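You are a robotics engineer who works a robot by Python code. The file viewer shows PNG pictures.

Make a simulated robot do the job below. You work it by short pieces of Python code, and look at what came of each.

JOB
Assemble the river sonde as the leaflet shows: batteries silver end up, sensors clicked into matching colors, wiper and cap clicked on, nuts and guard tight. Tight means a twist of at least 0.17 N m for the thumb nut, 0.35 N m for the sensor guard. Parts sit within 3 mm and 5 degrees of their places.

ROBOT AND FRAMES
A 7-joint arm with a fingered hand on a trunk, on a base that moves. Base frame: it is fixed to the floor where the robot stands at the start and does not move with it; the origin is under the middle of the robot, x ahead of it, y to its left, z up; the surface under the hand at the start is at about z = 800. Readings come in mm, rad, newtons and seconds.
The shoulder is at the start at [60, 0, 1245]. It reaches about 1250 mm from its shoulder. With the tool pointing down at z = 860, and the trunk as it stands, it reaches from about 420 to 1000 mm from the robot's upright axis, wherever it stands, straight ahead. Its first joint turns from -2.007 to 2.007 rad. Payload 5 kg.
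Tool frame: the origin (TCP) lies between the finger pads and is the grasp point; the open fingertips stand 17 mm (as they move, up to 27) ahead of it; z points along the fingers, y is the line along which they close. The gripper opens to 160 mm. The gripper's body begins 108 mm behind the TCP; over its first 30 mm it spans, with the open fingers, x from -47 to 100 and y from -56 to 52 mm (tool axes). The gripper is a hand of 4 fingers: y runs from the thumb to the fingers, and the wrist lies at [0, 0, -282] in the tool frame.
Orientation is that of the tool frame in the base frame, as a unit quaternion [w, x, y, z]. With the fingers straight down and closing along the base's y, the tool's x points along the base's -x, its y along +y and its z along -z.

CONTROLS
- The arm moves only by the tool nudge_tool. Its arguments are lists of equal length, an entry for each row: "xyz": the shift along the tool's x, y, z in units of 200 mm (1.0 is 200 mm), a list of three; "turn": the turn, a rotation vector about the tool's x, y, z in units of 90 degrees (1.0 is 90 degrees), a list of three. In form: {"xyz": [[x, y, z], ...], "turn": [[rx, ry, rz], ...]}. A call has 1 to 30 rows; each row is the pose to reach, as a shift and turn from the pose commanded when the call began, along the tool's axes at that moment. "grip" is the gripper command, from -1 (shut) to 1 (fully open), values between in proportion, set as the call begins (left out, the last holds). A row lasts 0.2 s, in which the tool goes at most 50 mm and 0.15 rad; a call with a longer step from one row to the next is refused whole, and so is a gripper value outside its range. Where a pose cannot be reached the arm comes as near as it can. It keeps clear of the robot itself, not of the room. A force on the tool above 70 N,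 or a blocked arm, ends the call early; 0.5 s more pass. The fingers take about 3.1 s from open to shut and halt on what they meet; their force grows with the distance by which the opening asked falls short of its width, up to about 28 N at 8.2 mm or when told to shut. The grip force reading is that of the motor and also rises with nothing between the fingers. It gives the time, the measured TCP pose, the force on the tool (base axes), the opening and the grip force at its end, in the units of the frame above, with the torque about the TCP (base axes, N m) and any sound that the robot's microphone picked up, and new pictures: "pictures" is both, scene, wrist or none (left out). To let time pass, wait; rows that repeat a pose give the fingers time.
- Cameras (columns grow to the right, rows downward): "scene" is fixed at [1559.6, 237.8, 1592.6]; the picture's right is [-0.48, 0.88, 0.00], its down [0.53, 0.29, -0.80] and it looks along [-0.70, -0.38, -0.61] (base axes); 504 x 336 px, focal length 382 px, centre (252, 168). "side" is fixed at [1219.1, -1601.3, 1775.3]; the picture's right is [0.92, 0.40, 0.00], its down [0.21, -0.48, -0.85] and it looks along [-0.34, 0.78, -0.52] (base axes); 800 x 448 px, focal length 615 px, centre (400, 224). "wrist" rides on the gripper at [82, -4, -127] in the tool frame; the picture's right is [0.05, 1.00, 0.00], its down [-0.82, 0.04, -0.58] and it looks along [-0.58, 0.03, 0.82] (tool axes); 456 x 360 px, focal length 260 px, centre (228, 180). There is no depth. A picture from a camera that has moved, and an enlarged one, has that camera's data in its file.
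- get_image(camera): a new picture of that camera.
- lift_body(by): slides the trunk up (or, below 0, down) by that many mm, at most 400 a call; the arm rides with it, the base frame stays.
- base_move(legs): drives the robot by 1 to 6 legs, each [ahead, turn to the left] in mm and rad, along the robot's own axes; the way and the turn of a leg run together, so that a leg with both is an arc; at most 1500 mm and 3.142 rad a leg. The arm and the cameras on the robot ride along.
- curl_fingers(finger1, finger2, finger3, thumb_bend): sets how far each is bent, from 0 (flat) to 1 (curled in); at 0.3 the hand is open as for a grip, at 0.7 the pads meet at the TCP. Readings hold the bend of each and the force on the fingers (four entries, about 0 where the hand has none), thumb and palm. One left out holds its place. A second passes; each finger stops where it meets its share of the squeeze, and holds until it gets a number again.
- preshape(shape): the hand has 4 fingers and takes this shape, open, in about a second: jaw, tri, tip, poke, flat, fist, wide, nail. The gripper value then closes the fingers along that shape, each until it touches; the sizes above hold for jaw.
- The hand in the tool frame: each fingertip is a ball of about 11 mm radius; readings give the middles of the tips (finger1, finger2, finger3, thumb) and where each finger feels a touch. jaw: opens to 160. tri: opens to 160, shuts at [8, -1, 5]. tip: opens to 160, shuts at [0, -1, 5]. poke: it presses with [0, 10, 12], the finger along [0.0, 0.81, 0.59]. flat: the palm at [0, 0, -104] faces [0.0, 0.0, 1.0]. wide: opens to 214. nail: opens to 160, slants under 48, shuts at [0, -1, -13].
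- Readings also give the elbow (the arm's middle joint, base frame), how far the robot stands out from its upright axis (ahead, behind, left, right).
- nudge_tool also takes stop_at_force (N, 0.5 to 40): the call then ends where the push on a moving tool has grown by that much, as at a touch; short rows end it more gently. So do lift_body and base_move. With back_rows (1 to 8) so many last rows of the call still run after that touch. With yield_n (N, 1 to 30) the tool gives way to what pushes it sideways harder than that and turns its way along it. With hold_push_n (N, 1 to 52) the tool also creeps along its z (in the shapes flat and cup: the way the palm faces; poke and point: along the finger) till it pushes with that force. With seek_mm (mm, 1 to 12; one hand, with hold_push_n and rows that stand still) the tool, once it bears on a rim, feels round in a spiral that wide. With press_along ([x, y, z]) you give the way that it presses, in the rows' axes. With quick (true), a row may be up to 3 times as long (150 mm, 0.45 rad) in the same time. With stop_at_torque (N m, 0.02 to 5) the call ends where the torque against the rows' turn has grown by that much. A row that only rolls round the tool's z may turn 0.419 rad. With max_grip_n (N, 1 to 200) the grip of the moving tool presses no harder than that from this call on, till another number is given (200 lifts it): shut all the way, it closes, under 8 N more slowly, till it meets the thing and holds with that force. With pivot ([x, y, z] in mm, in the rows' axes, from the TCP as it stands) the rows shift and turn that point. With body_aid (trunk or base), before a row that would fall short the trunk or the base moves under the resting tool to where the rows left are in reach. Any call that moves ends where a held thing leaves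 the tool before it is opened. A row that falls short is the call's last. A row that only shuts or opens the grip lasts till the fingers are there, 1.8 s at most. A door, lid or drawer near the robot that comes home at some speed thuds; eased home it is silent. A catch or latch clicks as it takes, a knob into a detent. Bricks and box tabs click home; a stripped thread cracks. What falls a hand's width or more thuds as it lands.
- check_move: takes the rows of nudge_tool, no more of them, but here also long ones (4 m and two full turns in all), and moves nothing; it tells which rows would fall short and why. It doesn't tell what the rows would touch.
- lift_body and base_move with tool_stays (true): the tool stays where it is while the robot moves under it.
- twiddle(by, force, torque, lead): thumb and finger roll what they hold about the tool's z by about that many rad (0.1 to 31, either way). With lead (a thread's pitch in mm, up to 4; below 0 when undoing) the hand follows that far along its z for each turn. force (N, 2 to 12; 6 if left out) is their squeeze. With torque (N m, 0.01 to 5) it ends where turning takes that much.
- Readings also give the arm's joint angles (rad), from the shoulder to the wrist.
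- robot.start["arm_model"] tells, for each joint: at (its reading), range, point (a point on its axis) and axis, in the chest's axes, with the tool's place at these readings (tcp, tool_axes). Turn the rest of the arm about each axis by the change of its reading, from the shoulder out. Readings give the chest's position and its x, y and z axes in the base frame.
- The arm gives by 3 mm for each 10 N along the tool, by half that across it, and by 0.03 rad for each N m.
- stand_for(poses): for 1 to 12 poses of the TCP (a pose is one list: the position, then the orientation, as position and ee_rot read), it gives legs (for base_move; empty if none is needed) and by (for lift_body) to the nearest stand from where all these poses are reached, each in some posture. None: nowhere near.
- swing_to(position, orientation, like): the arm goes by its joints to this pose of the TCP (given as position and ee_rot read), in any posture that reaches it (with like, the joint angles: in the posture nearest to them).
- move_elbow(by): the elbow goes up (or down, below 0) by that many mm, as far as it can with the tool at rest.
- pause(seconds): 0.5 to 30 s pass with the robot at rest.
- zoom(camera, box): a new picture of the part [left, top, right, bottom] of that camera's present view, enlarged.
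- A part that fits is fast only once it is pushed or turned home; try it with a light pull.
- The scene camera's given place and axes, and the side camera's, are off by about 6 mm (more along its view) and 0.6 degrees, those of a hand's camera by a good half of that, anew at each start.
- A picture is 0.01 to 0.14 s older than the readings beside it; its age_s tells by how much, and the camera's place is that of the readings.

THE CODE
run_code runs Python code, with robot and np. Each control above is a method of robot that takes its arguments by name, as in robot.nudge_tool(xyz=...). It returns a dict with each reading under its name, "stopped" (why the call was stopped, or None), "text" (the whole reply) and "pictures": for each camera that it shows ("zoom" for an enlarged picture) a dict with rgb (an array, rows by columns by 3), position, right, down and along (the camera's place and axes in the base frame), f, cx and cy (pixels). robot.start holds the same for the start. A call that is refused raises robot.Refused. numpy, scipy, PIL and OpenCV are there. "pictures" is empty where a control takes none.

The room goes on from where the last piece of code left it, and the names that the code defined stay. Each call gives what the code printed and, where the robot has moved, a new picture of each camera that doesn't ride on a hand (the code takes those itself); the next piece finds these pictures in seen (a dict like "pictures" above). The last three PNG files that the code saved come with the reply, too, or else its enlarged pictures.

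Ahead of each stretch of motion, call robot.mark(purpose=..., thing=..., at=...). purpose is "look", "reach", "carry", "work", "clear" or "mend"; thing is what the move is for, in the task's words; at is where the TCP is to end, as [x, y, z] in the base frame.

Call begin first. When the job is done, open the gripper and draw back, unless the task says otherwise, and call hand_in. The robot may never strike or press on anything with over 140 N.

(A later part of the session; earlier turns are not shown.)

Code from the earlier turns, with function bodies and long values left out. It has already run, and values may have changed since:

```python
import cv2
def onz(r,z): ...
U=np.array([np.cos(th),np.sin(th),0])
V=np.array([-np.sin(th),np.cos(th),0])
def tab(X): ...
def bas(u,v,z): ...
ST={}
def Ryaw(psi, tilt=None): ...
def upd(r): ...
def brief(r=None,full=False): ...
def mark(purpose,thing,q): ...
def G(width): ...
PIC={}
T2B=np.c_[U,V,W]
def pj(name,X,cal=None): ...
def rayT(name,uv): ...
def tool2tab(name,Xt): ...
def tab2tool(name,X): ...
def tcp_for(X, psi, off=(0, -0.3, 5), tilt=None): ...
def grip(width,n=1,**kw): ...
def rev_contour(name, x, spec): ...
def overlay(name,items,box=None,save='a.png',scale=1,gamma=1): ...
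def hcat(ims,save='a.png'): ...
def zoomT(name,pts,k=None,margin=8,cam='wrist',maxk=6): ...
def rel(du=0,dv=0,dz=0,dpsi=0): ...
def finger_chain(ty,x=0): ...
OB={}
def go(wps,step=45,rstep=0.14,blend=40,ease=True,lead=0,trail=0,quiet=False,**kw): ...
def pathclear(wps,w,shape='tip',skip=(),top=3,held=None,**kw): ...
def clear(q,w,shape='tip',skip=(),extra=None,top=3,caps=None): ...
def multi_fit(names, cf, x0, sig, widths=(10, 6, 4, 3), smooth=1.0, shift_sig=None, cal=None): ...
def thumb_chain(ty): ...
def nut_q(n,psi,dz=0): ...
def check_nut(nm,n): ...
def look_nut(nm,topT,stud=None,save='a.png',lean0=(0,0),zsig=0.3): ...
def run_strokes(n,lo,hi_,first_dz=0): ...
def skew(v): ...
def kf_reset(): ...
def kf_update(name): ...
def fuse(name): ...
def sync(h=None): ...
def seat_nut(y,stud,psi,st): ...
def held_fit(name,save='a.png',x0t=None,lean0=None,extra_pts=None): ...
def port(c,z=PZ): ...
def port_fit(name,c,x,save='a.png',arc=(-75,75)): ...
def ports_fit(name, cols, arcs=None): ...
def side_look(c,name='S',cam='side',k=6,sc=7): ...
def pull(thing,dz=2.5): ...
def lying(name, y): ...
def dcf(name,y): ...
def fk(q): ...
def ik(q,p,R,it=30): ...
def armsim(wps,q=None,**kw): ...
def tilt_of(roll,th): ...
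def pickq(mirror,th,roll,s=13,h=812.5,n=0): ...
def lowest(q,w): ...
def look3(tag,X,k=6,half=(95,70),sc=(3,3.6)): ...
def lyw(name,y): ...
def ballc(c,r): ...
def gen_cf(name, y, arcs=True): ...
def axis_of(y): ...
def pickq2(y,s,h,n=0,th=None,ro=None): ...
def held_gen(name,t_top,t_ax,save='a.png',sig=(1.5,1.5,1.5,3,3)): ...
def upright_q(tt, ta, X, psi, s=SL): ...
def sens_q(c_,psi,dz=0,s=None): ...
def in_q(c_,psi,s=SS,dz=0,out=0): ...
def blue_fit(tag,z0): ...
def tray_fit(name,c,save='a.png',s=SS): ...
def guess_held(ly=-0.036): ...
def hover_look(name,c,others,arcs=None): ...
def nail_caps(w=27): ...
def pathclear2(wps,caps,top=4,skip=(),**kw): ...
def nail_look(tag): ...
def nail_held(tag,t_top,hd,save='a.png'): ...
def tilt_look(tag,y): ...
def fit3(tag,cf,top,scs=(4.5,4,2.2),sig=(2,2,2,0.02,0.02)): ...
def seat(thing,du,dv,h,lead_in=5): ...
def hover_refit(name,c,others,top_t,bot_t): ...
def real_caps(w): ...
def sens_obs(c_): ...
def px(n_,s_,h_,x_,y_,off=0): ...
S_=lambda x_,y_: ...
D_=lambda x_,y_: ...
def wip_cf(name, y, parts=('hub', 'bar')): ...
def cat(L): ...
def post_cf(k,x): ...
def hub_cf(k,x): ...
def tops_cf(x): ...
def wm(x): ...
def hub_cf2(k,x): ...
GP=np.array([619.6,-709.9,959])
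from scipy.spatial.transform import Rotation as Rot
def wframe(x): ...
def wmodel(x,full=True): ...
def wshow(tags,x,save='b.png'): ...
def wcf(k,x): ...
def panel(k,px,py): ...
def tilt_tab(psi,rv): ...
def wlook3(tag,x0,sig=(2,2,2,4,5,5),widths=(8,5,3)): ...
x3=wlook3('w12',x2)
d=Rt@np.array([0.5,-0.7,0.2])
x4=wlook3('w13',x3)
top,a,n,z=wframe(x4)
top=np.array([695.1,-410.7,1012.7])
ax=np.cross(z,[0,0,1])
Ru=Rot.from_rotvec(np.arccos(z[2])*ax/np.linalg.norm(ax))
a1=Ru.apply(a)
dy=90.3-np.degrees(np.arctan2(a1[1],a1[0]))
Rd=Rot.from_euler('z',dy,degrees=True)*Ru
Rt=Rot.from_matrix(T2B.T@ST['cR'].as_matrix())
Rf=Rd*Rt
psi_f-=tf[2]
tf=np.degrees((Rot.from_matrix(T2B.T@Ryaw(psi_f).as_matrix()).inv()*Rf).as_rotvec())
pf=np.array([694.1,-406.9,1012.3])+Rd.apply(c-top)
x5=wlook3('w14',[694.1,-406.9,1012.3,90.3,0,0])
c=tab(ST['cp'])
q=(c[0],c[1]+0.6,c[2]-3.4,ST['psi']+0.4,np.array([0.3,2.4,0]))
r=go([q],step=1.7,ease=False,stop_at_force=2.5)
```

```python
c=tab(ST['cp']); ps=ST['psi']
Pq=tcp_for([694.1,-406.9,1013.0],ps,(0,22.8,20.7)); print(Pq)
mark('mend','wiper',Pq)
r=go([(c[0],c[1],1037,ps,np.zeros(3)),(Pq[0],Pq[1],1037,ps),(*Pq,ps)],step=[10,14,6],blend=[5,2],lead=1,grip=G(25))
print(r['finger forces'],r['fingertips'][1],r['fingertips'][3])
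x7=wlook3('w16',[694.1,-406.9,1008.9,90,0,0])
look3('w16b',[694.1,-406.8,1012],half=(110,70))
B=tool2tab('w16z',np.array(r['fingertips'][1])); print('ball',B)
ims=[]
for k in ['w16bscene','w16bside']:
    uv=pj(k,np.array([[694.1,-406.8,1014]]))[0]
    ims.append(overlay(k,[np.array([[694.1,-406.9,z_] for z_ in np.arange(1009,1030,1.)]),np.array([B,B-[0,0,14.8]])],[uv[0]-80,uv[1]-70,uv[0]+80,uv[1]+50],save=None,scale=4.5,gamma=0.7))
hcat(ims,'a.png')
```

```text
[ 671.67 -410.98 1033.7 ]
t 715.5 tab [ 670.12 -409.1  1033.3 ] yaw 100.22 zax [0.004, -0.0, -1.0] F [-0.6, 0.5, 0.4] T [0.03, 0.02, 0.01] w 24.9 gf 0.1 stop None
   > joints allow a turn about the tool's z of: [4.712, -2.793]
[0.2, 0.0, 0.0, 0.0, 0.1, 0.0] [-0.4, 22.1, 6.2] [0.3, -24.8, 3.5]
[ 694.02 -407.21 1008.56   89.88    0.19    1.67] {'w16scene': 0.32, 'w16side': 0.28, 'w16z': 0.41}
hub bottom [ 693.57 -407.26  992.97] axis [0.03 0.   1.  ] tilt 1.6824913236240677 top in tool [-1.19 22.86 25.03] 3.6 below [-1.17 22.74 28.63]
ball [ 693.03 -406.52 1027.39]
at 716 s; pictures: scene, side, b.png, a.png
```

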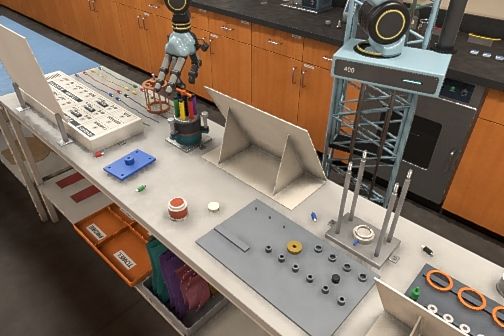

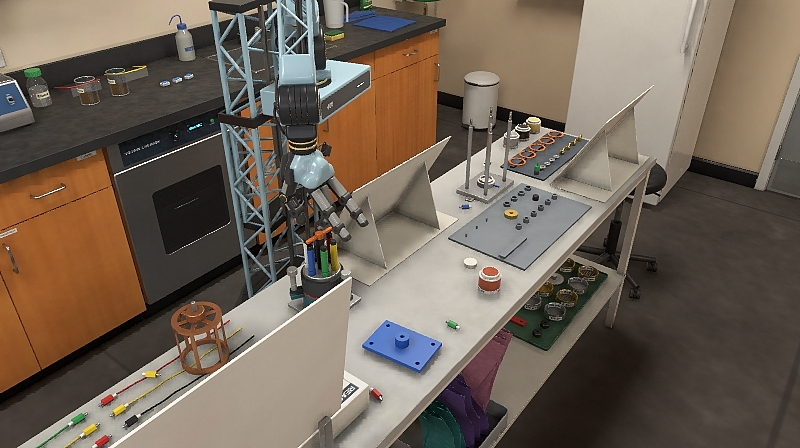

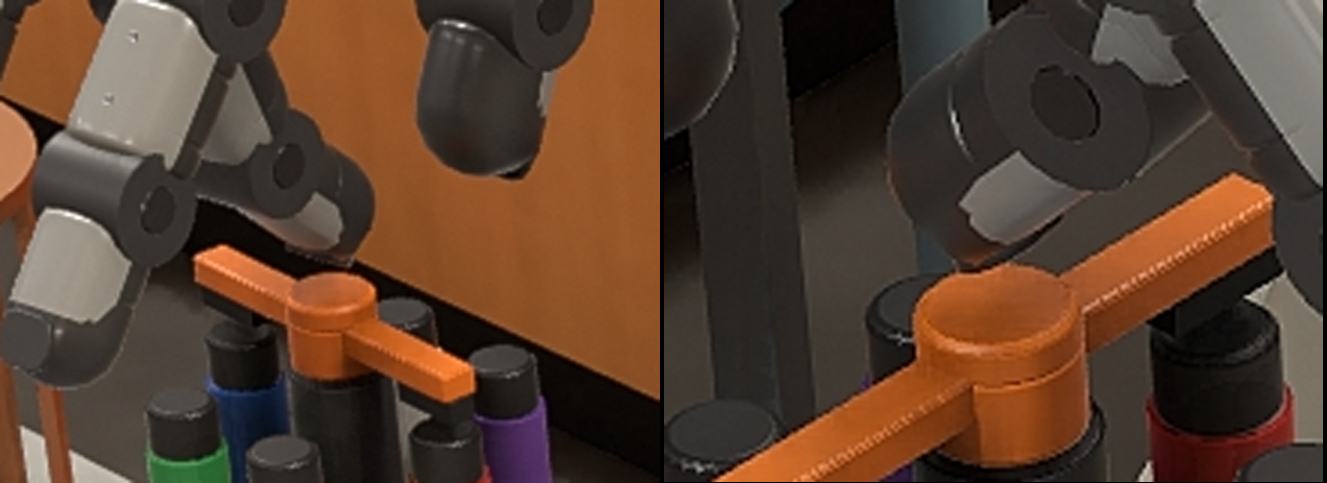

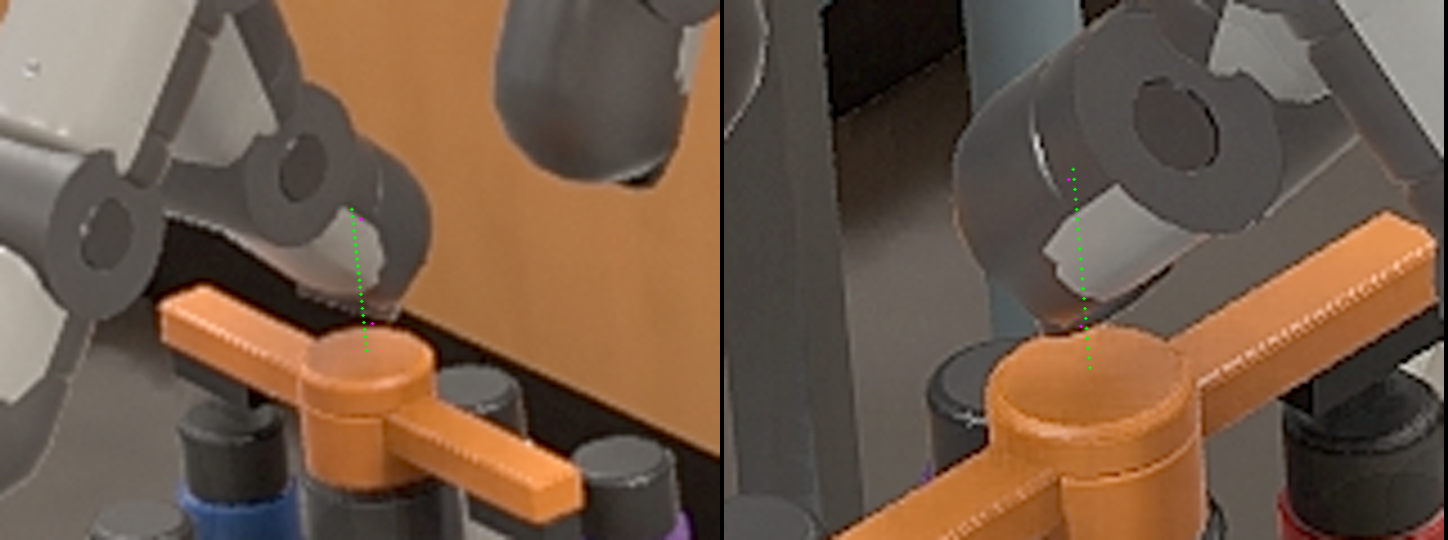

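```python
z1=tab(ST['cp'])[2]
mark('work','wiper',rel(dz=-10))
r=go([rel(0,-0.3,-3),rel(0,-0.3,-13)],step=[3,2],blend=0.3,ease=False,stop_at_force=10)
print(z1-tab(ST['cp'])[2], r['finger forces'],r['fingertips'][1],r['fingertips'][3])
x8=wlook3('w17',[694.1,-406.9,1007.8,90,0,0])
```

```text
t 717.5 tab [ 671.21 -412.02 1025.8 ] yaw 100.38 zax [0.006, -0.002, -1.0] F [-0.3, 0.4, 4.2] T [-0.01, -0.05, 0.0] w 24.5 gf 0.1 stop stopped in row 6: the force on the tool changed by as much as was asked; the commanded pose now lies on the row's line, as far along as the tool got
   > touch: [-, [0.2, 20.4, 17.8], -, -]
   > joints allow a turn about the tool's z of: [4.712, -2.793]
   > heard: snap
   > stopped in row 6: the force on the tool changed by as much as was asked; the commanded pose now lies on the row's line, as far along as the tool got
7.816501689554116 [0.0, 4.1, 0.0, 0.0, 0.1, 0.0] [-0.4, 22.1, 6.2] [0.3, -24.8, 3.5]
[ 693.8  -406.89 1007.46   89.87    0.04    1.34] {'w17scene': 0.37, 'w17side': 0.36, 'w17z': 0.34}
hub bottom [ 693.44 -406.9   991.86] axis [0.02 0.   1.  ] tilt 1.338758003378064 top in tool [ 0.28 22.76 18.54] 3.6 below [ 0.29 22.65 22.14]
at 718 s; pictures: scene, side, b.png
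```

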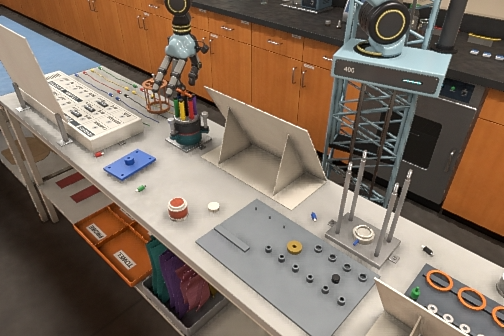

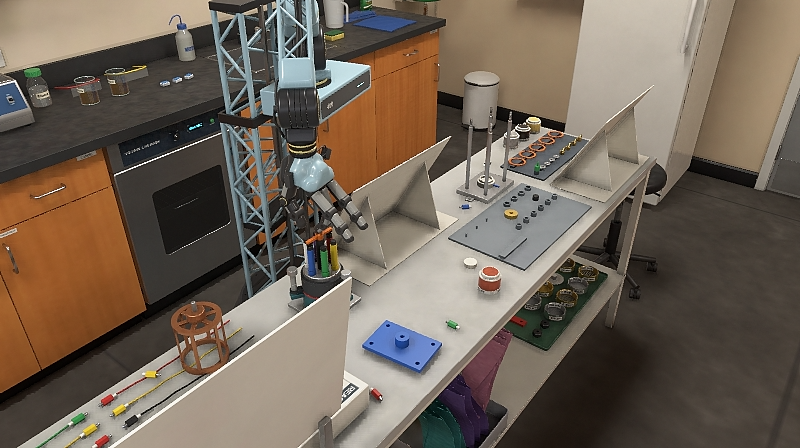

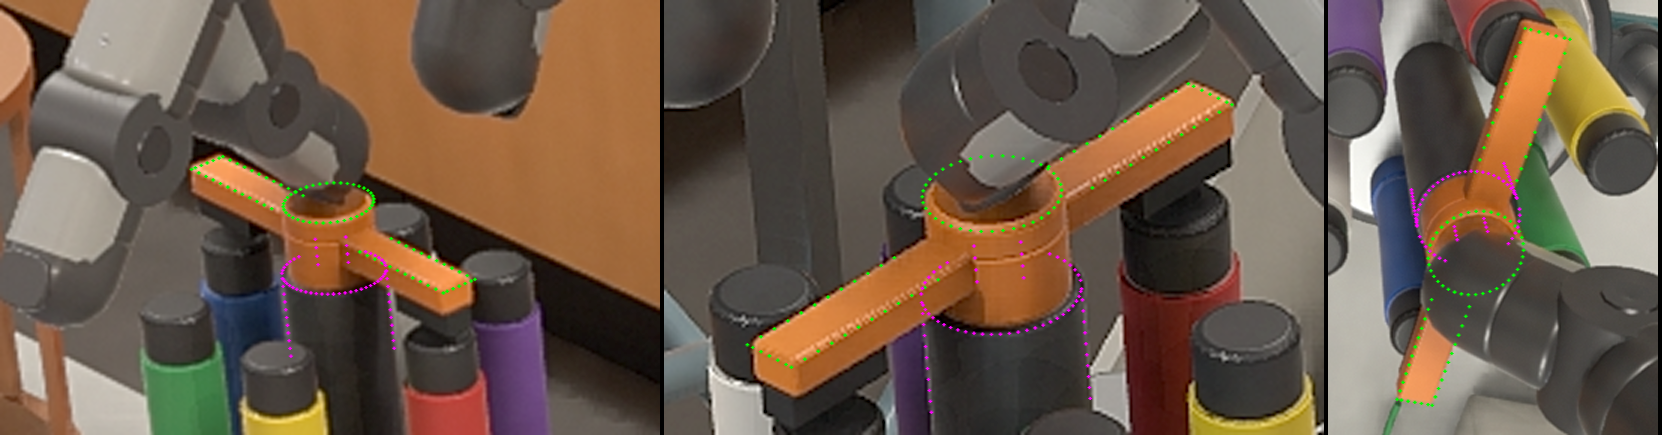

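```python
c=tab(ST['cp']); ps=ST['psi']
q=(*tcp_for([694.0,-406.9,1005.0],93,(0,-0.3,4.8)),93); print(q)
mark('work','wiper',q)
r=go([(c[0],c[1],1035,ps),(q[0],q[1],1035,93),q],step=[8,14,9],blend=[2,3])
print(r['finger forces'],r['fingertips'][1],r['fingertips'][3])
x9=wlook3('w18',[694.1,-406.9,1007.6,90,0,0])
```

```text
(np.float64(694.2995888604264), np.float64(-406.8842992131271), np.float64(1009.8), 93)
t 719.2 tab [ 694.19 -407.   1009.7 ] yaw 92.98 zax [0.002, -0.004, -1.0] F [-0.3, 0.4, 0.7] T [0.0, 0.03, 0.01] w 24.7 gf 0.0 stop None
   > joints allow a turn about the tool's z of: [4.538, -2.967]
[0.1, 0.0, 0.0, 0.0, 0.1, 0.0] [-0.5, 23.3, 7.3] [0.3, -24.8, 3.5]
[ 693.44 -406.69 1007.3    89.84    0.47   -0.23] {'w18scene': 0.39, 'w18side': 0.3, 'w18z': 0.54}
hub bottom [ 693.5  -406.82  991.7 ] axis [-0.    0.01  1.  ] tilt 0.5221268246873806 top in tool [-0.15 -0.92  1.96] 3.6 below [-0.17 -0.91  5.56]
at 719 s; pictures: scene, side, b.png
```

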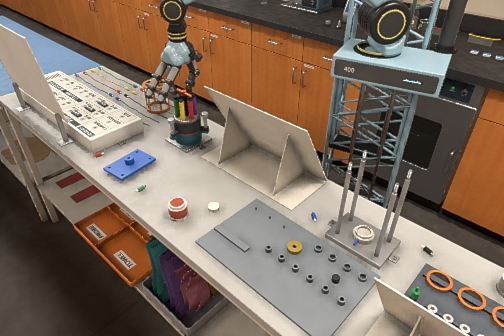

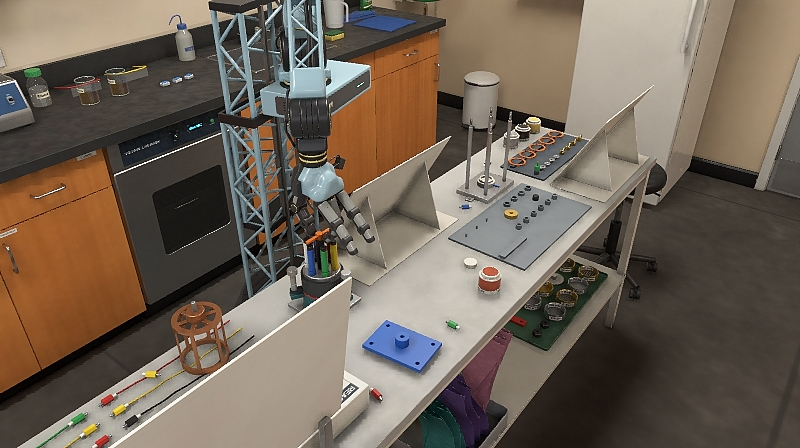

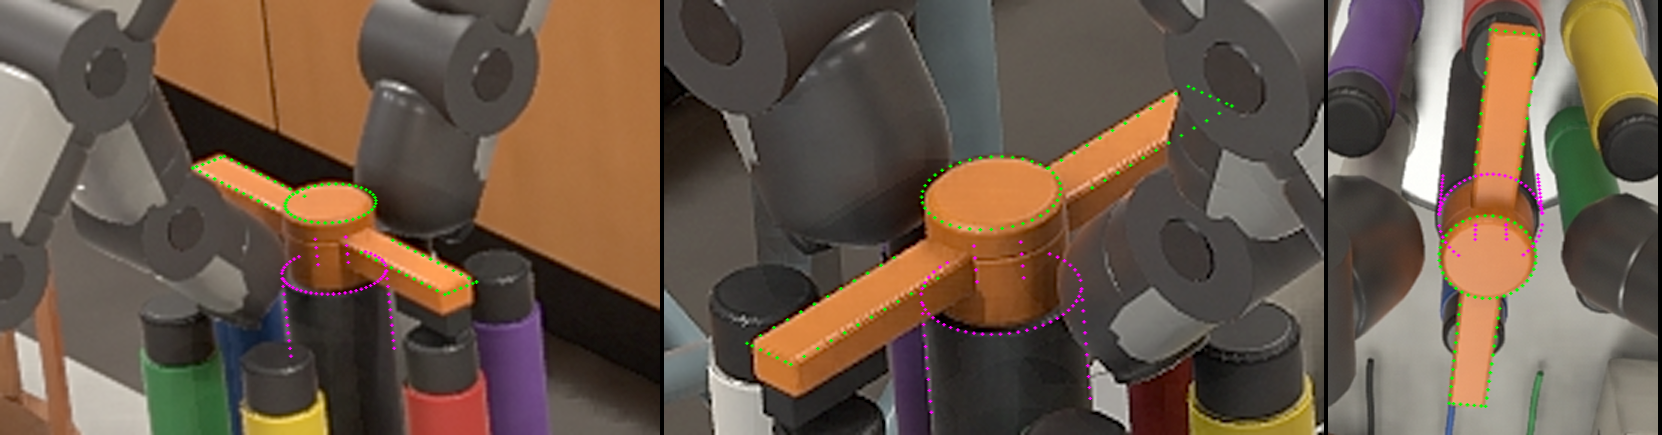

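```python
mark('work','wiper',rel(dz=1.5))
r=grip(0,max_grip_n=4)
r=go([rel(dz=2.0)],step=1,ease=False,stop_at_force=1.8)
print(r['finger forces'],r['fingertips'][1],r['fingertips'][3])
look3('w19',[694.1,-406.8,1002],half=(130,80))
mark('clear','wiper',rel())
r=grip(27)
x9=wlook3('w20',[694.1,-406.9,1007.6,90,0,0])
```

```text
t 720.5 tab [ 694.07 -406.93 1009.6 ] yaw 93.07 zax [0.002, -0.004, -1.0] F [-0.1, 0.1, -0.3] T [-0.04, 0.02, 0.03] w 14.2 gf 3.6 stop None
   > mean force: [0.13, 0.05, 0.01]
   > touch: [-, [-1.0, 8.1, 7.0], -, [0.7, -10.4, 4.6]]
   > joints allow a turn about the tool's z of: [4.538, -2.967]
   tips [-0.2, 16.8, 6.8] [-0.2, -19.9, 4.0] [0.0, 3.8, 0.0, 0.0, 3.7, 0.0]
t 721.7 tab [ 694.22 -407.09 1010.  ] yaw 93.07 zax [0.002, -0.004, -1.0] F [0.3, 0.4, 0.5] T [0.01, 0.05, -0.02] w 13.4 gf 3.9 stop stopped in row 2: the force on the tool changed by as much as was asked; the commanded pose now lies on the row's line, as far along as the tool got
   > touch: [-, [0.5, 8.4, 7.6], -, [1.0, -9.0, 4.0]]
   > joints allow a turn about the tool's z of: [4.538, -2.967]
   > stopped in row 2: the force on the tool changed by as much as was asked; the commanded pose now lies on the row's line, as far along as the tool got
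[0.1, 3.2, 0.0, 0.0, 3.6, 0.0] [-0.2, 16.8, 6.8] [0.0, -20.8, 4.1]
t 723.2 tab [ 694.24 -407.19 1010.1 ] yaw 92.98 zax [0.002, -0.004, -1.0] F [-0.1, 0.4, -0.3] T [-0.02, -0.01, 0.0] w 25.2 gf 0.1 stop None
   > mean force: [-0.03, -0.05, -0.15]
   > joints allow a turn about the tool's z of: [4.538, -2.967]
   tips [0.2, 23.8, 6.7] [0.0, -26.6, 4.4] [0.1, 0.0, 0.0, 0.0, 0.0, 0.0]
[ 693.43 -407.11 1007.39   89.87    0.3    -0.37] {'w20scene': 0.22, 'w20side': 0.26, 'w20z': 0.5}
hub bottom [ 693.53 -407.19  991.79] axis [-0.01  0.01  1.  ] tilt 0.4706426468144004 top in tool [-0.51 -1.02  2.19] 3.6 below [-0.52 -1.    5.79]
at 723 s; pictures: scene, side, b.png
```

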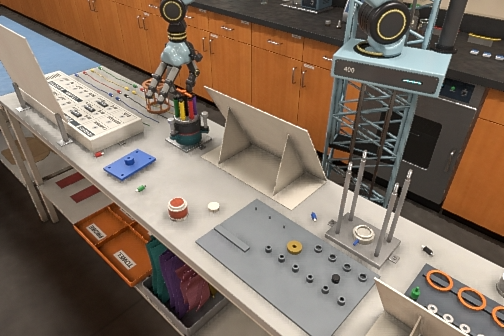

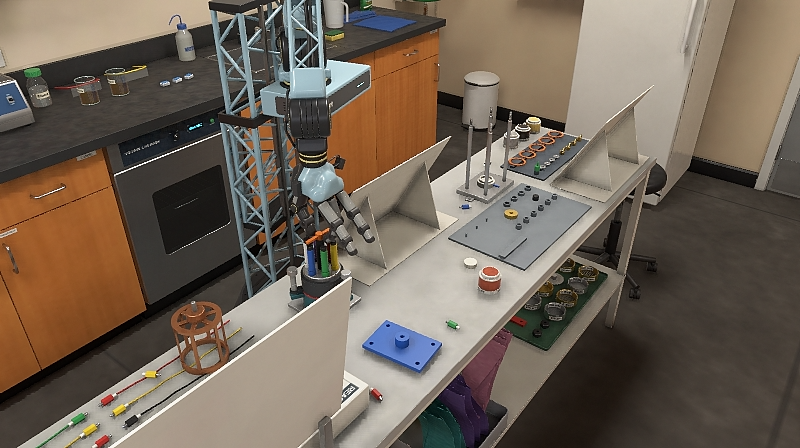

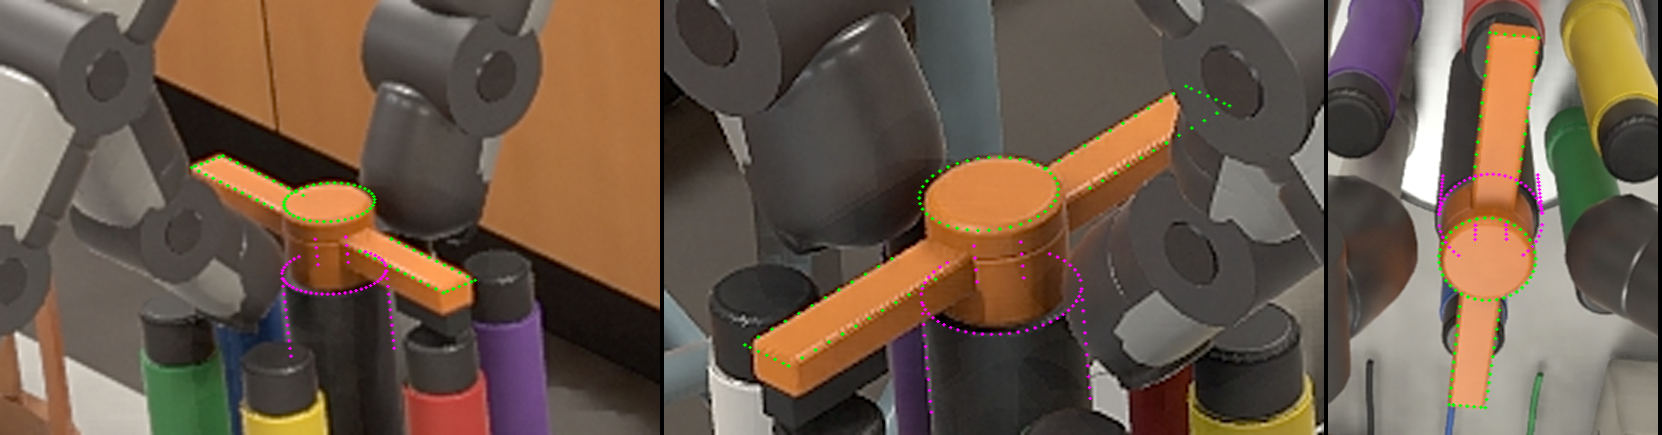

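```python
OB['wiper']=np.vstack([np.array([[694.1+du,-406.9+s,z_] for s in np.linspace(-40,40,41) for du in (-4,0,4) for z_ in (1002.3,996)]),np.array([[694.1+9*np.cos(t),-406.9+9*np.sin(t),z_] for t in np.linspace(0,6.28,20) for z_ in (1007.5,1000)])])
GC=np.array([619.6,-709.9,880])
pts=[GC+[a_,b_,c_] for a_ in (-55,55) for b_ in (-55,55) for c_ in (-82,55)]+[GC+[0,0,85]]
zoomT('g_scene',pts,cam='scene',margin=3); zoomT('g_side',pts,cam='side',margin=3)
zoomT('g_c',[GP+[0,0,5],GP+[60,0,-30],GP+[-60,0,-30],GP+[60,55,-160],GP+[-60,55,-160],GP+[0,-60,-30]],margin=10)
for k in ['g_scene','g_side','g_a','g_b','g_c']: print(k,PIC[k]['rgb'].shape,PIC[k]['f'])
hcat([overlay('g_scene',[],save=None,scale=2),overlay('g_side',[],save=None,scale=1.6)],'a.png')
hcat([overlay('g_b',[],save=None,scale=1.8),overlay('g_c',[],save=None,scale=1.8)],'b.png')
hcat([overlay(k,[],save=None,scale=1.3) for k in ['pan20','pan21','pan22']],'c.png')
```

```text
g_scene (336, 504, 3) 2294.2
g_side (448, 800, 3) 2703.7
g_a (360, 456, 3) 663.3
g_b (360, 456, 3) 722.9
g_c (360, 456, 3) 692.8
at 723 s; pictures: b.png, c.png
```

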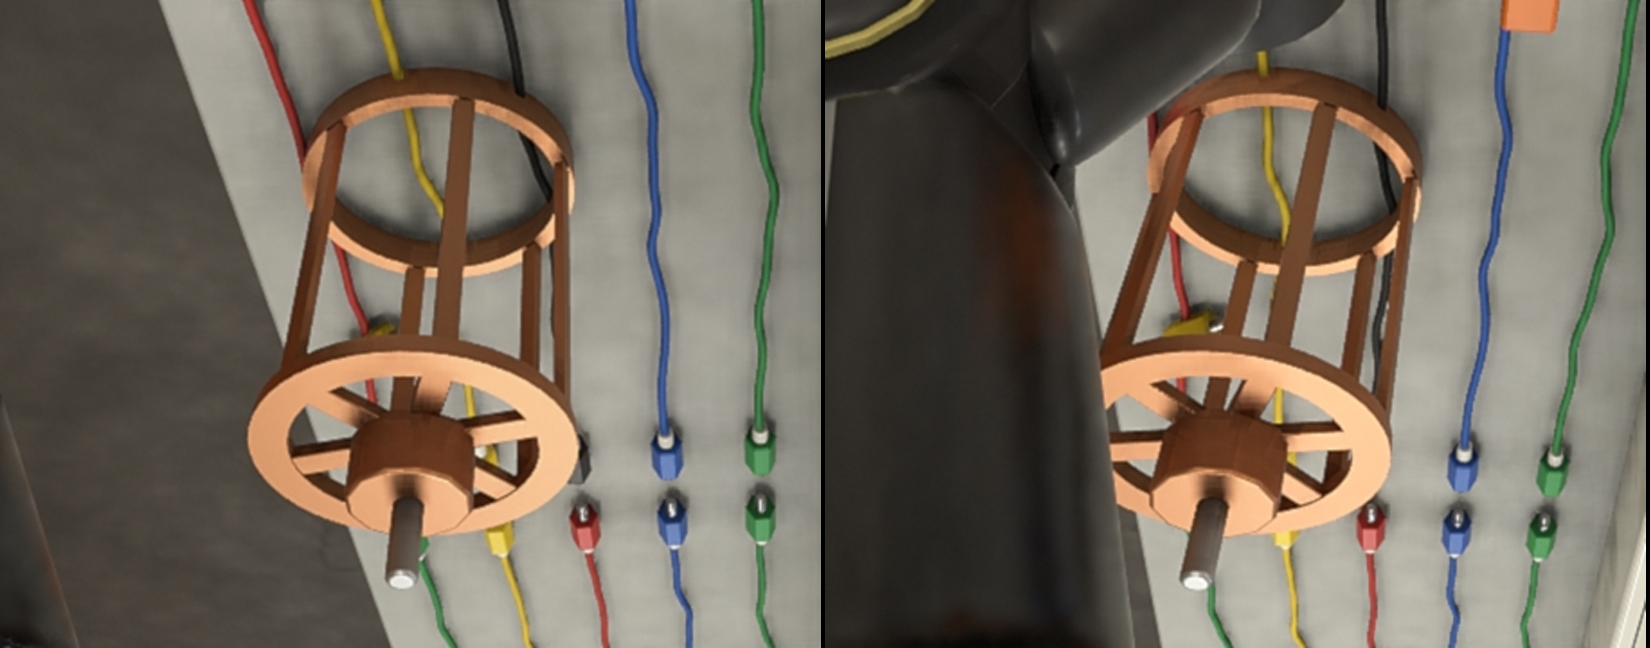

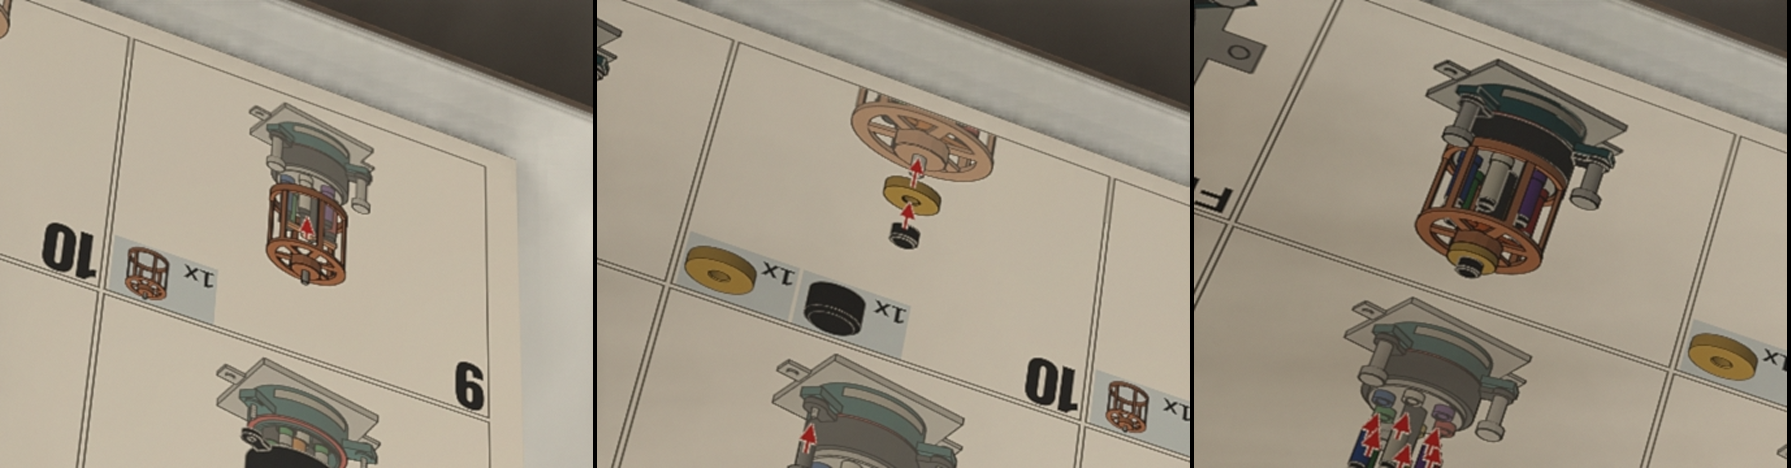

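```python
def gcf(k,x):
    u,v,zb,zt,Rr,Ri,zk,rk,zp,hr=x
    o=[u,v,zt,0,0]; L=[rev_contour(k,o,[('c',0,Rr,100,260)])]
    L.append(rev_contour(k,o,[('c',0,Rr,-70,70)]))
    L.append(rev_contour(k,[u,v,zb,0,0],[('c',0,Rr,-60,60)]))
    L.append(rev_contour(k,[u,v,zb+hr,0,0],[('c',0,Rr,-50,50),('c',0,Ri,-50,50)]))
    L.append(rev_contour(k,[u,v,zk,0,0],[('c',0,rk,-80,80),('s',2,10,rk)]))
    L.append(rev_contour(k,[u,v,zp,0,0],[('c',0.5,3.6,120,240),('s',2,14,3.9)]))
    return cat(L)
g0=[619.6,-709.9,799.5,921,51,45,937,19,959,10]
def gshow(x,save='a.png'):
    hcat([overlay('g_scene',[gcf('g_scene',x)[0]],[100,0,400,336],save=None,scale=2.2),overlay('g_side',[gcf('g_side',x)[0]],[230,0,570,448],save=None,scale=1.65),overlay('g_b',[gcf('g_b',x)[0]],[110,10,350,346],save=None,scale=2.2)],save)
gshow(g0)
```

```text
at 723 s; pictures: a.png
```

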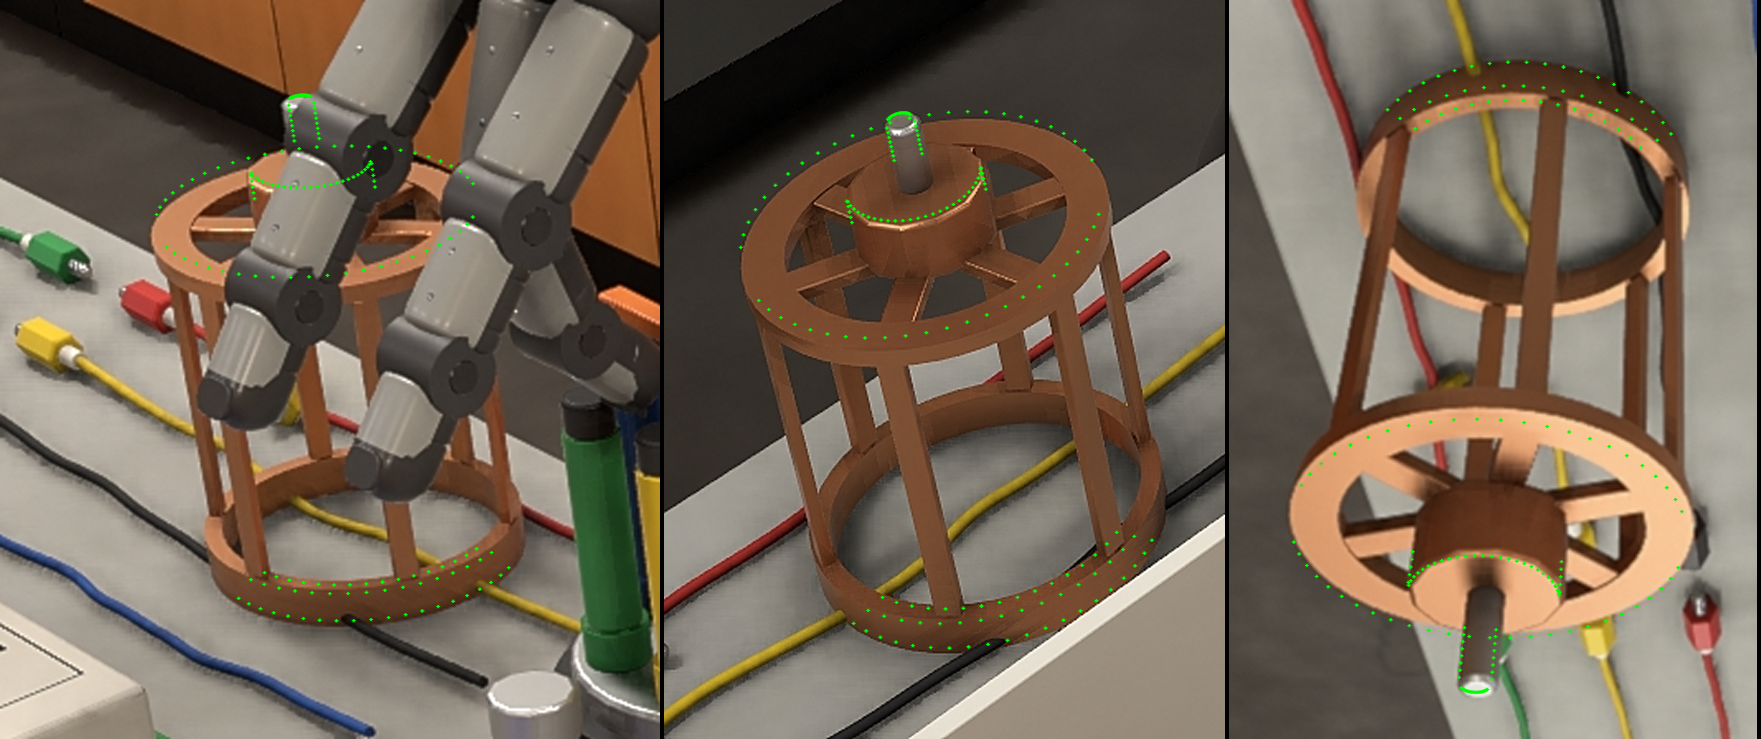

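```python
def gcf2(k,x):
    if k!='g_scene': return gcf(k,x)
    u,v,zb,zt,Rr,Ri,zk,rk,zp,hr=x
    return cat([rev_contour(k,[u,v,zt,0,0],[('c',0,Rr,215,300)]),rev_contour(k,[u,v,zb,0,0],[('c',0,Rr,-70,70)]),rev_contour(k,[u,v,zb+hr,0,0],[('c',0,Rr,-80,80),('c',0,Ri,-50,50)])])
g1,sh,e=multi_fit(['g_scene','g_side','g_b','g_a'],gcf2,[620,-710.5,799.5,917.5,51.2,45,934,19,959,12],[3,3,1,3,1,1,3,1,3,2],widths=(8,5,3,2),shift_sig={'g_scene':1.5,'g_side':1.5,'g_b':1.5,'g_a':1.5}); print(g1,sh,e)
gshow(g1)
```

```text
[ 620.51 -709.79  799.37  918.21   52.16   45.85  936.05   18.7   959.58   13.6 ] [[ 0.49  1.12]
 [ 0.02  0.72]
 [-0.47  0.93]
 [ 0.17  0.74]] {'g_scene': 0.22, 'g_side': 0.28, 'g_b': 0.26, 'g_a': 0.24}
at 723 s; pictures: a.png
```

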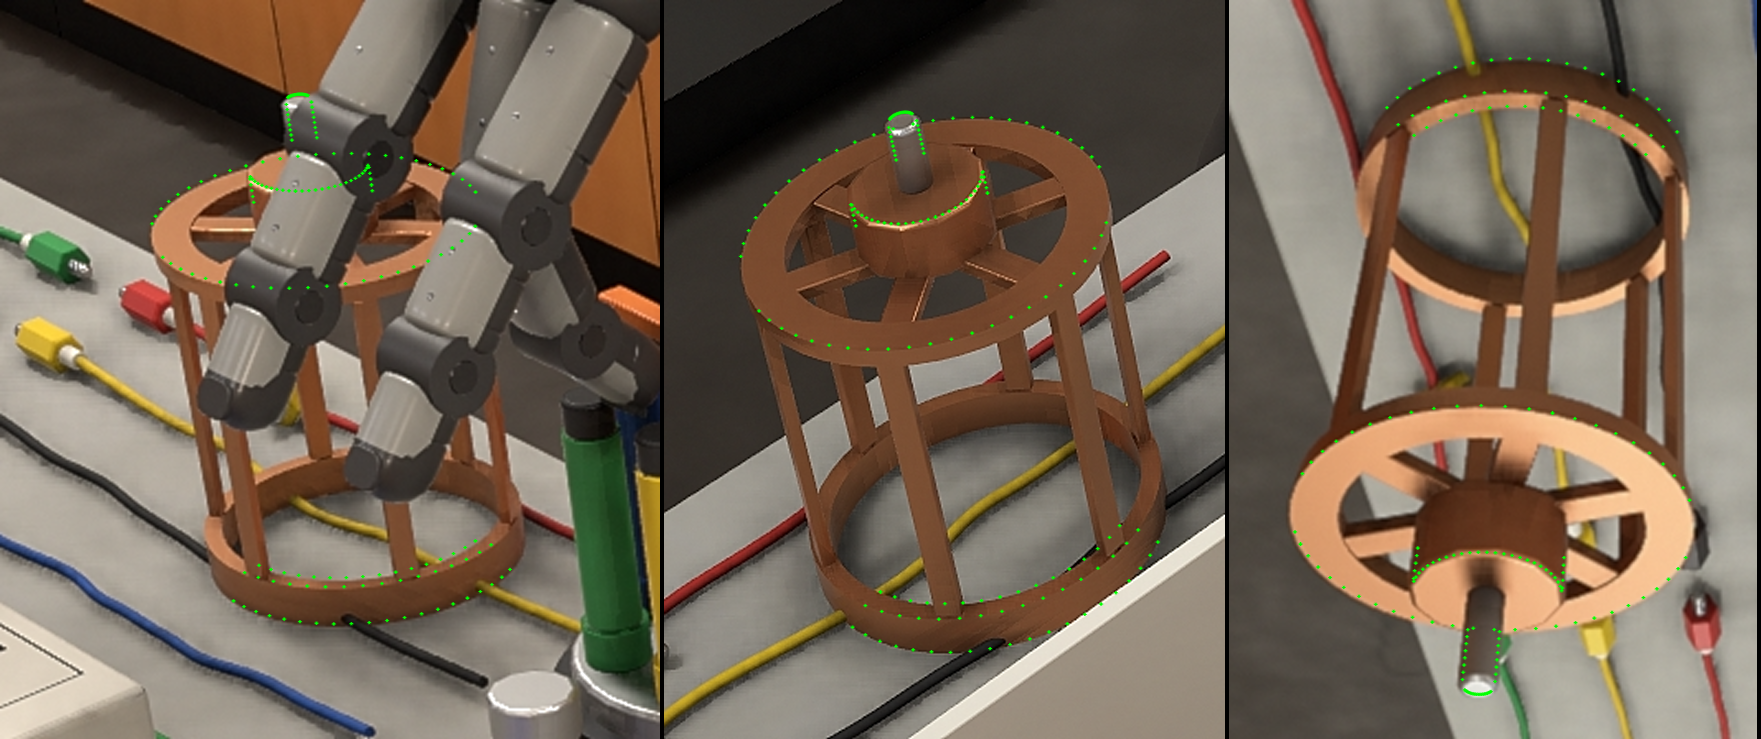

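```python
def rectify(k,c,z,half=60,res=0.15):
    g=np.arange(-half,half,res); U,V=np.meshgrid(g,-g)
    uv=pj(k,np.c_[c[0]+U.ravel(),c[1]+V.ravel(),np.full(U.size,z)]).reshape(len(g),len(g),2)-0.5
    return cv2.remap(PIC[k]['rgb'],uv[...,0].astype(np.float32),uv[...,1].astype(np.float32),cv2.INTER_CUBIC)
G0=np.array([620.5,-709.8])
zoomT('g_top_side',[[*(G0+[a_,b_]),z_] for a_ in (-50,50) for b_ in (-50,50) for z_ in (915,940)],cam='side',margin=1)
zoomT('g_top_w',[[*(G0+[a_,b_]),z_] for a_ in (-50,50) for b_ in (-50,50) for z_ in (915,940)],margin=1)
ims=[]
for k,z_,half in (('g_top_side',918.2,56),('g_b',918.2,56),('g_top_side',936,28)):
    res=half/280; im=np.ascontiguousarray((255*(rectify(k,G0,z_,half,res)/255.)**0.75).astype(np.uint8)); c=im.shape[0]/2
    for a_ in range(0,360,10):
        r0,r1=(half-3,half) if a_%30 else (half-6,half)
        cv2.line(im,(int(c+r0/res*np.cos(np.radians(a_))),int(c-r0/res*np.sin(np.radians(a_)))),(int(c+r1/res*np.cos(np.radians(a_))),int(c-r1/res*np.sin(np.radians(a_)))),(0,255,0),1)
    for r_ in (19,39): 
        for a_ in range(0,360,5): cv2.circle(im,(int(c+r_/res*np.cos(np.radians(a_))),int(c-r_/res*np.sin(np.radians(a_)))),1,(0,255,255),-1)
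    ims.append(im)
hcat(ims,'a.png')
for w in (37,47,104): print(w,np.round(finger_chain(w/2+10.4),1).tolist(),np.round(thumb_chain(-(w/2+13)),1).tolist())
```

```text
37 [[0.0, 28.9, 5.8], [0.0, 45.0, -15.2], [0.0, 57.6, -52.9], [0.0, 35.0, -104.0]] [[0.0, -31.5, 3.8], [0.0, -40.5, -21.4], [0.0, -63.2, -52.9], [0.0, -30.0, -108.0]]
47 [[0.0, 33.9, 5.8], [0.0, 49.0, -16.4], [0.0, 60.4, -54.0], [0.0, 35.0, -104.0]] [[0.0, -36.5, 3.8], [0.0, -44.3, -21.6], [0.0, -65.5, -53.9], [0.0, -30.0, -108.0]]
104 [[0.0, 62.4, 5.8], [0.0, 68.1, -18.3], [0.0, 66.6, -56.3], [0.0, 35.0, -104.0]] [[0.0, -65.0, 3.8], [0.0, -65.7, -22.0], [0.0, -72.9, -58.0], [0.0, -30.0, -108.0]]
at 723 s; pictures: a.png
```

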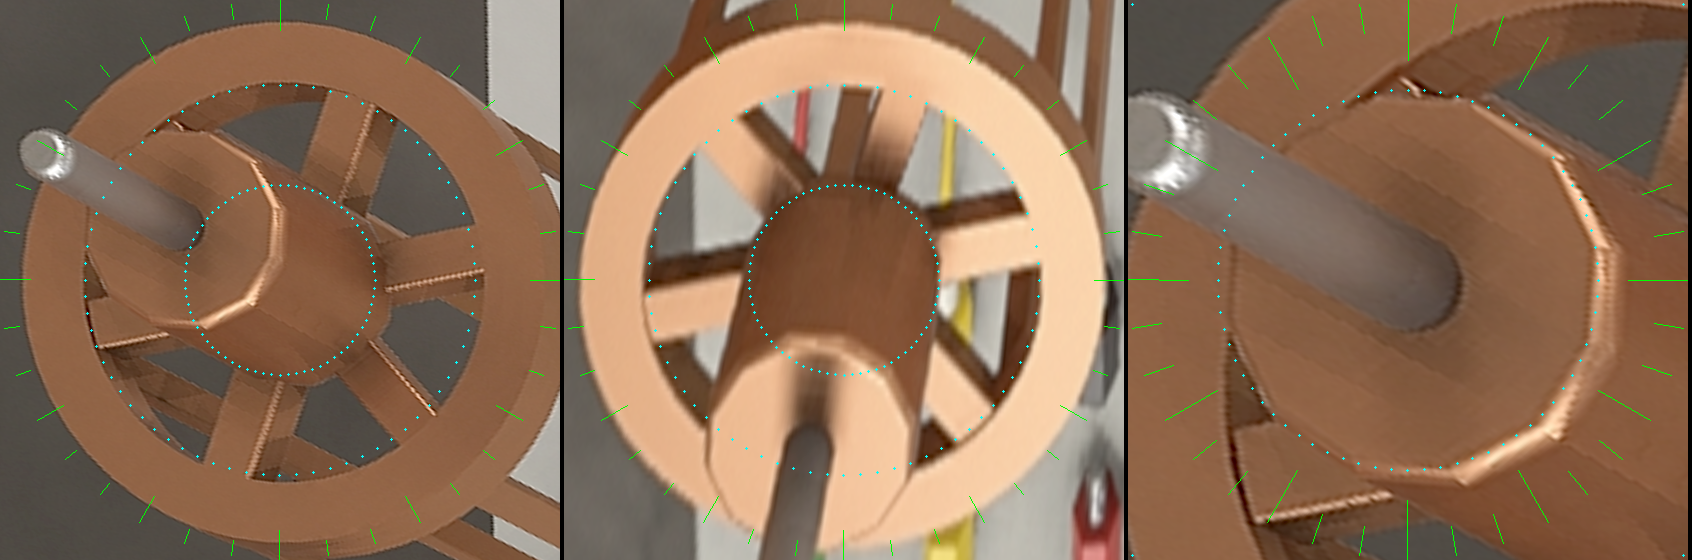

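```python
def guard_pts(c,zb):
    P=[]
    for t in np.radians(np.arange(0,360,4)):
        for r_,zs in ((52.2,(0,7,13.6,40,70,100,114,118.8)),(40,(118.8,)),(30,(118.8,)),(20,(122,130,136.6)),(10,(136.6,)),(4,(145,152,160))):
            for z_ in zs: P.append([c[0]+r_*np.cos(t),c[1]+r_*np.sin(t),zb+z_])
    return np.array(P)
OB['guard']=guard_pts(G0,799.4)
W=[(694.3,-406.9,1046,95),(660,-560,1040,160),(*G0,1000,221)]
print(pathclear(W,27,top=4,blend=[18,60])); print(pathclear(W[0:],160,top=4,blend=[18,60]))
armsim(W+[(*G0,914,221)],blend=[18,60,5])
for ps in range(-170,260,30):
    print(ps,clear((694.1,-406.8,1012.6,ps,np.zeros(3)),130,'jaw',skip=('guard',),top=2))
# the box next to the guard
for nm,uv in (('box corner',(553*0.5,458*0.5)),('box foot',(546*0.5,404*0.5))):
    print(nm,[np.round(onz(rayT('wc5',uv),z_)) for z_ in (799.5,840,860)])
```

```text
[(4.5, 'wiper', 'f0', [694.0, -407.0, 1016.0, 93.0]), (12.2, 'post', 'f0', [694.0, -407.0, 1016.0, 93.0]), (13.1, 'in_white', 't0', [694.0, -407.0, 1016.0, 93.0]), (13.3, 'in_yellow', 'f0', [694.0, -407.0, 1016.0, 93.0])]
[(18.3, 'wiper', 'o', [670.0, -515.0, 1042.0, 141.0]), (26.9, 'post', 'o', [672.0, -508.0, 1042.0, 138.0]), (33.5, 'in_blue', 'o', [665.0, -535.0, 1040.0, 149.0]), (35.9, 'in_green', 'o', [673.0, -502.0, 1042.0, 135.0])]
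Traceback (most recent call last):
  File "code235", line 10, in <module>
    armsim(W+[(*G0,914,221)],blend=[18,60,5])
    ~~~~~~^^^^^^^^^^^^^^^^^^^^^^^^^^^^^^^^^^^
  File "code123", line 24, in armsim
    p,R=q2pose(w); q,e=ik(q,p,R.as_matrix()); _,_,pts,_=fk(q); pts=np.array([tab(x_) for x_ in pts])
        ~~~~~~^^^
  File "code9", line 60, in q2pose
    def q2pose(q): return bas(*q[:3]),Ryaw(q[3],q[4:7])
                          ~~~^^^^^^^^
  File "code8", line 6, in bas
    def bas(u,v,z): return u*U+v*V+z*W
                                   ~^~
TypeError: can't multiply sequence by non-int of type 'numpy.float64'
at 723 s; pictures: none, as the robot has not moved
```

```python
W=np.array([0,0,1.]); print(U,V,W,T2B, bas(1,2,3), tab(bas(1,2,3)))
import types,dis
used=set()
for k_,f_ in list(globals().items()):
    if isinstance(f_,types.FunctionType) and f_.__globals__ is globals() and k_ in ('go','plan','run_q','rows_from','q2pose','bas','tab','Ryaw','sync','_sync','upd','brief','clear','pj','camT','snap','_snap','fuse','zoomT','toolpose','tab2tool','tool2tab','rel','G','armsim','ik','fk','yaw_of','mark','kf_reset'):
        for i_ in dis.get_instructions(f_):
            if i_.opname=='LOAD_GLOBAL' and i_.argval in globals() and not callable(globals()[i_.argval]): used.add(i_.argval)
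print(used)
WG=[(694.3,-406.9,1046,95),(660,-560,1040,160),(*G0,1000,221)]
armsim(WG+[(*G0,914,221)],blend=[18,60,5])
for ps in range(-170,260,30):
    print(ps,clear((694.1,-406.8,1012.6,ps,np.zeros(3)),130,'jaw',skip=('guard',),top=2))
for nm,uv in (('box corner',(553*0.5,458*0.5)),('box foot',(546*0.5,404*0.5))):
    print(nm,[np.round(onz(rayT('wc5',uv),z_)) for z_ in (799.5,840,860)])
```

```text
[ 0.97 -0.26  0.  ] [0.26 0.97 0.  ] [0. 0. 1.] [[ 0.97  0.26  0.  ]
 [-0.26  0.97  0.  ]
 [ 0.    0.    1.  ]] [1.48 1.67 3.  ] [1. 2. 3.]
{'CAL', 'ST', 'PIC', 'AX', 'Image', 'RG', 'TA', 'OFF', 'KF', 'OB', 'AP', 'LOG', 'T2B', 'A0', 'robot', 'U', 'W', 'V', 'MCT', 'np', 'am'}
 end q [ 1.62  1.22  0.66  1.05 -0.71  1.08 -3.  ] max err 0.0 min margin 0.0 forearm axis to guard 236 elbow [ 320. -412. 1384.] j6 [ 620. -710. 1196.]
-170 [(24.8, 'wiper', 'f0'), (30.9, 'in_red', 'f0')]
-140 [(30.9, 'leaf', 'o1'), (32.1, 'wiper', 'o0')]
-110 [(30.9, 'in_purple', 'f0'), (32.1, 'in_green', 't0')]
-80 [(33.1, 'in_white', 'f0'), (34.3, 'in_yellow', 't0')]
-50 [(30.9, 'in_white', 'f0'), (32.1, 'in_yellow', 't0')]
-20 [(27.0, 'wiper', 'f0'), (33.1, 'in_blue', 'f0')]
10 [(24.6, 'wiper', 'f0'), (30.9, 'in_blue', 'f0')]
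40 [(32.0, 'wiper', 'o0'), (33.1, 'in_green', 'f0')]
70 [(30.9, 'in_green', 'f0'), (32.1, 'in_purple', 't0')]
100 [(33.1, 'in_yellow', 'f0'), (34.3, 'in_white', 't0')]
130 [(30.9, 'in_yellow', 'f0'), (32.1, 'in_white', 't0')]
160 [(27.1, 'wiper', 'f0'), (29.4, 'leaf', 'o1')]
190 [(24.8, 'wiper', 'f0'), (30.9, 'in_red', 'f0')]
220 [(30.9, 'leaf', 'o1'), (32.1, 'wiper', 'o0')]
250 [(30.9, 'in_purple', 'f0'), (32.1, 'in_green', 't0')]
box corner [array([ 796., -653.,  800.]), array([ 782., -611.,  840.]), array([ 775., -591.,  860.])]
box foot [array([ 779., -592.,  800.]), array([ 767., -559.,  840.]), array([ 762., -542.,  860.])]
at 723 s; pictures: none, as the robot has not moved
```

```python
WG=[(694.3,-406.9,1048,94),(660,-560,1040,130),(*G0,992,161)]
print(pathclear(WG,160,top=4,blend=[16,60]))
mark('reach','sensor guard',(*G0,914))
r=go(WG,step=[20,42,36],blend=[16,60],grip=1.0,max_grip_n=16)
r=upd(robot.preshape(shape='jaw')); brief(r); print(r['fingertips'])
def glook(tag,x0,sig=(2,2,1,1,1),cams=('scene','side','wrist'),wid=(8,5,3,2),save='a.png',parts=None):
    c=np.array(x0[:3]); pts=[c+[a_,b_,z_] for a_ in (-55,55) for b_ in (-55,55) for z_ in (-8,125)]+[c+[0,0,165]]
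    names=[]
    for cam in cams:
        zoomT(tag+cam,pts,cam=cam,margin=3); names.append(tag+cam)
    x,sh,e=multi_fit(names,gm,x0,sig,widths=wid); print(np.round(x,2),e)
    gsh(names,x,save); return x
def gm(k,x):
    # x: centre of the bottom ring, lean (deg) of the axis toward u and v
    ax=np.array([np.tan(np.radians(x[3])),np.tan(np.radians(x[4])),1.]); ax/=np.linalg.norm(ax)
    t=[*(np.array(x[:3])+160.1*ax),-ax[0]/ax[2],-ax[1]/ax[2]]; s=lambda h:160.1-h
    if 'wrist' in k: sp=[('c',s(118.8),52.2,-55,55),('c',s(118.8),52.2,135,225),('c',s(118.8),39.6,-60,60),('c',s(0),52.2,-50,50),('c',s(136.6),19.3,100,260)]
    else: sp=[('c',s(0),52.2,-80,80),('c',s(13.6),45.9,-50,50),('s',s(13),s(1),52.2),('c',s(118.8),52.2,100,260),('c',s(118.8),52.2,-70,70),('s',2,18,3.9)]
    return rev_contour(k,t,sp)
def gsh(names,x,save='a.png',extra=None):
    ims=[]
    for k in names:
        P=gm(k,x)[0]; uv=pj(k,P); H,Wd=PIC[k]['rgb'].shape[:2]
        ims.append(overlay(k,[P]+([extra(k)] if extra else []),[uv[:,0].min()-25,0,uv[:,0].max()+25,H],save=None,scale=720/H))
    hcat(ims,save)
xg=glook('ga',[620.5,-709.8,799.4,0,0],sig=(2,2,0.3,0.2,0.2))
print(tab2tool('gawrist',np.array([xg[0],xg[1],918.2])))
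```

```text
[(29.3, 'wiper', 'o', [664.0, -541.0, 1039.0, 125.0]), (39.0, 'in_green', 'o', [672.0, -507.0, 1043.0, 118.0]), (42.0, 'in_blue', 'o', [664.0, -541.0, 1039.0, 125.0]), (45.9, 'guard', 't0', [636.0, -651.0, 1011.0, 149.0])]
t 726.1 tab [ 619.39 -711.64  992.1 ] yaw 161.17 zax [0.002, 0.002, -1.0] F [-0.3, -0.5, -0.5] T [0.02, 0.02, 0.0] w 158.4 gf 0.0 stop None
   > joints allow a turn about the tool's z of: [5.76, -1.047]
t 727.0 tab [ 619.08 -711.62  991.7 ] yaw 161.03 zax [0.004, 0.002, -1.0] F [0.2, 0.5, 0.3] T [0.05, 0.02, 0.01] w 159.5 gf 0.1 stop None
[[30.2, 90.7, 6.4], [0.6, 91.4, 6.0], [-30.2, 91.7, 5.7], [0.3, -93.2, 4.9]]
[ 620.67 -709.74  798.91    0.03    0.  ] {'gascene': 0.53, 'gaside': 0.27, 'gawrist': 0.48}
[ 0.08  1.02 73.56]
at 727 s; pictures: scene, side, a.png
```

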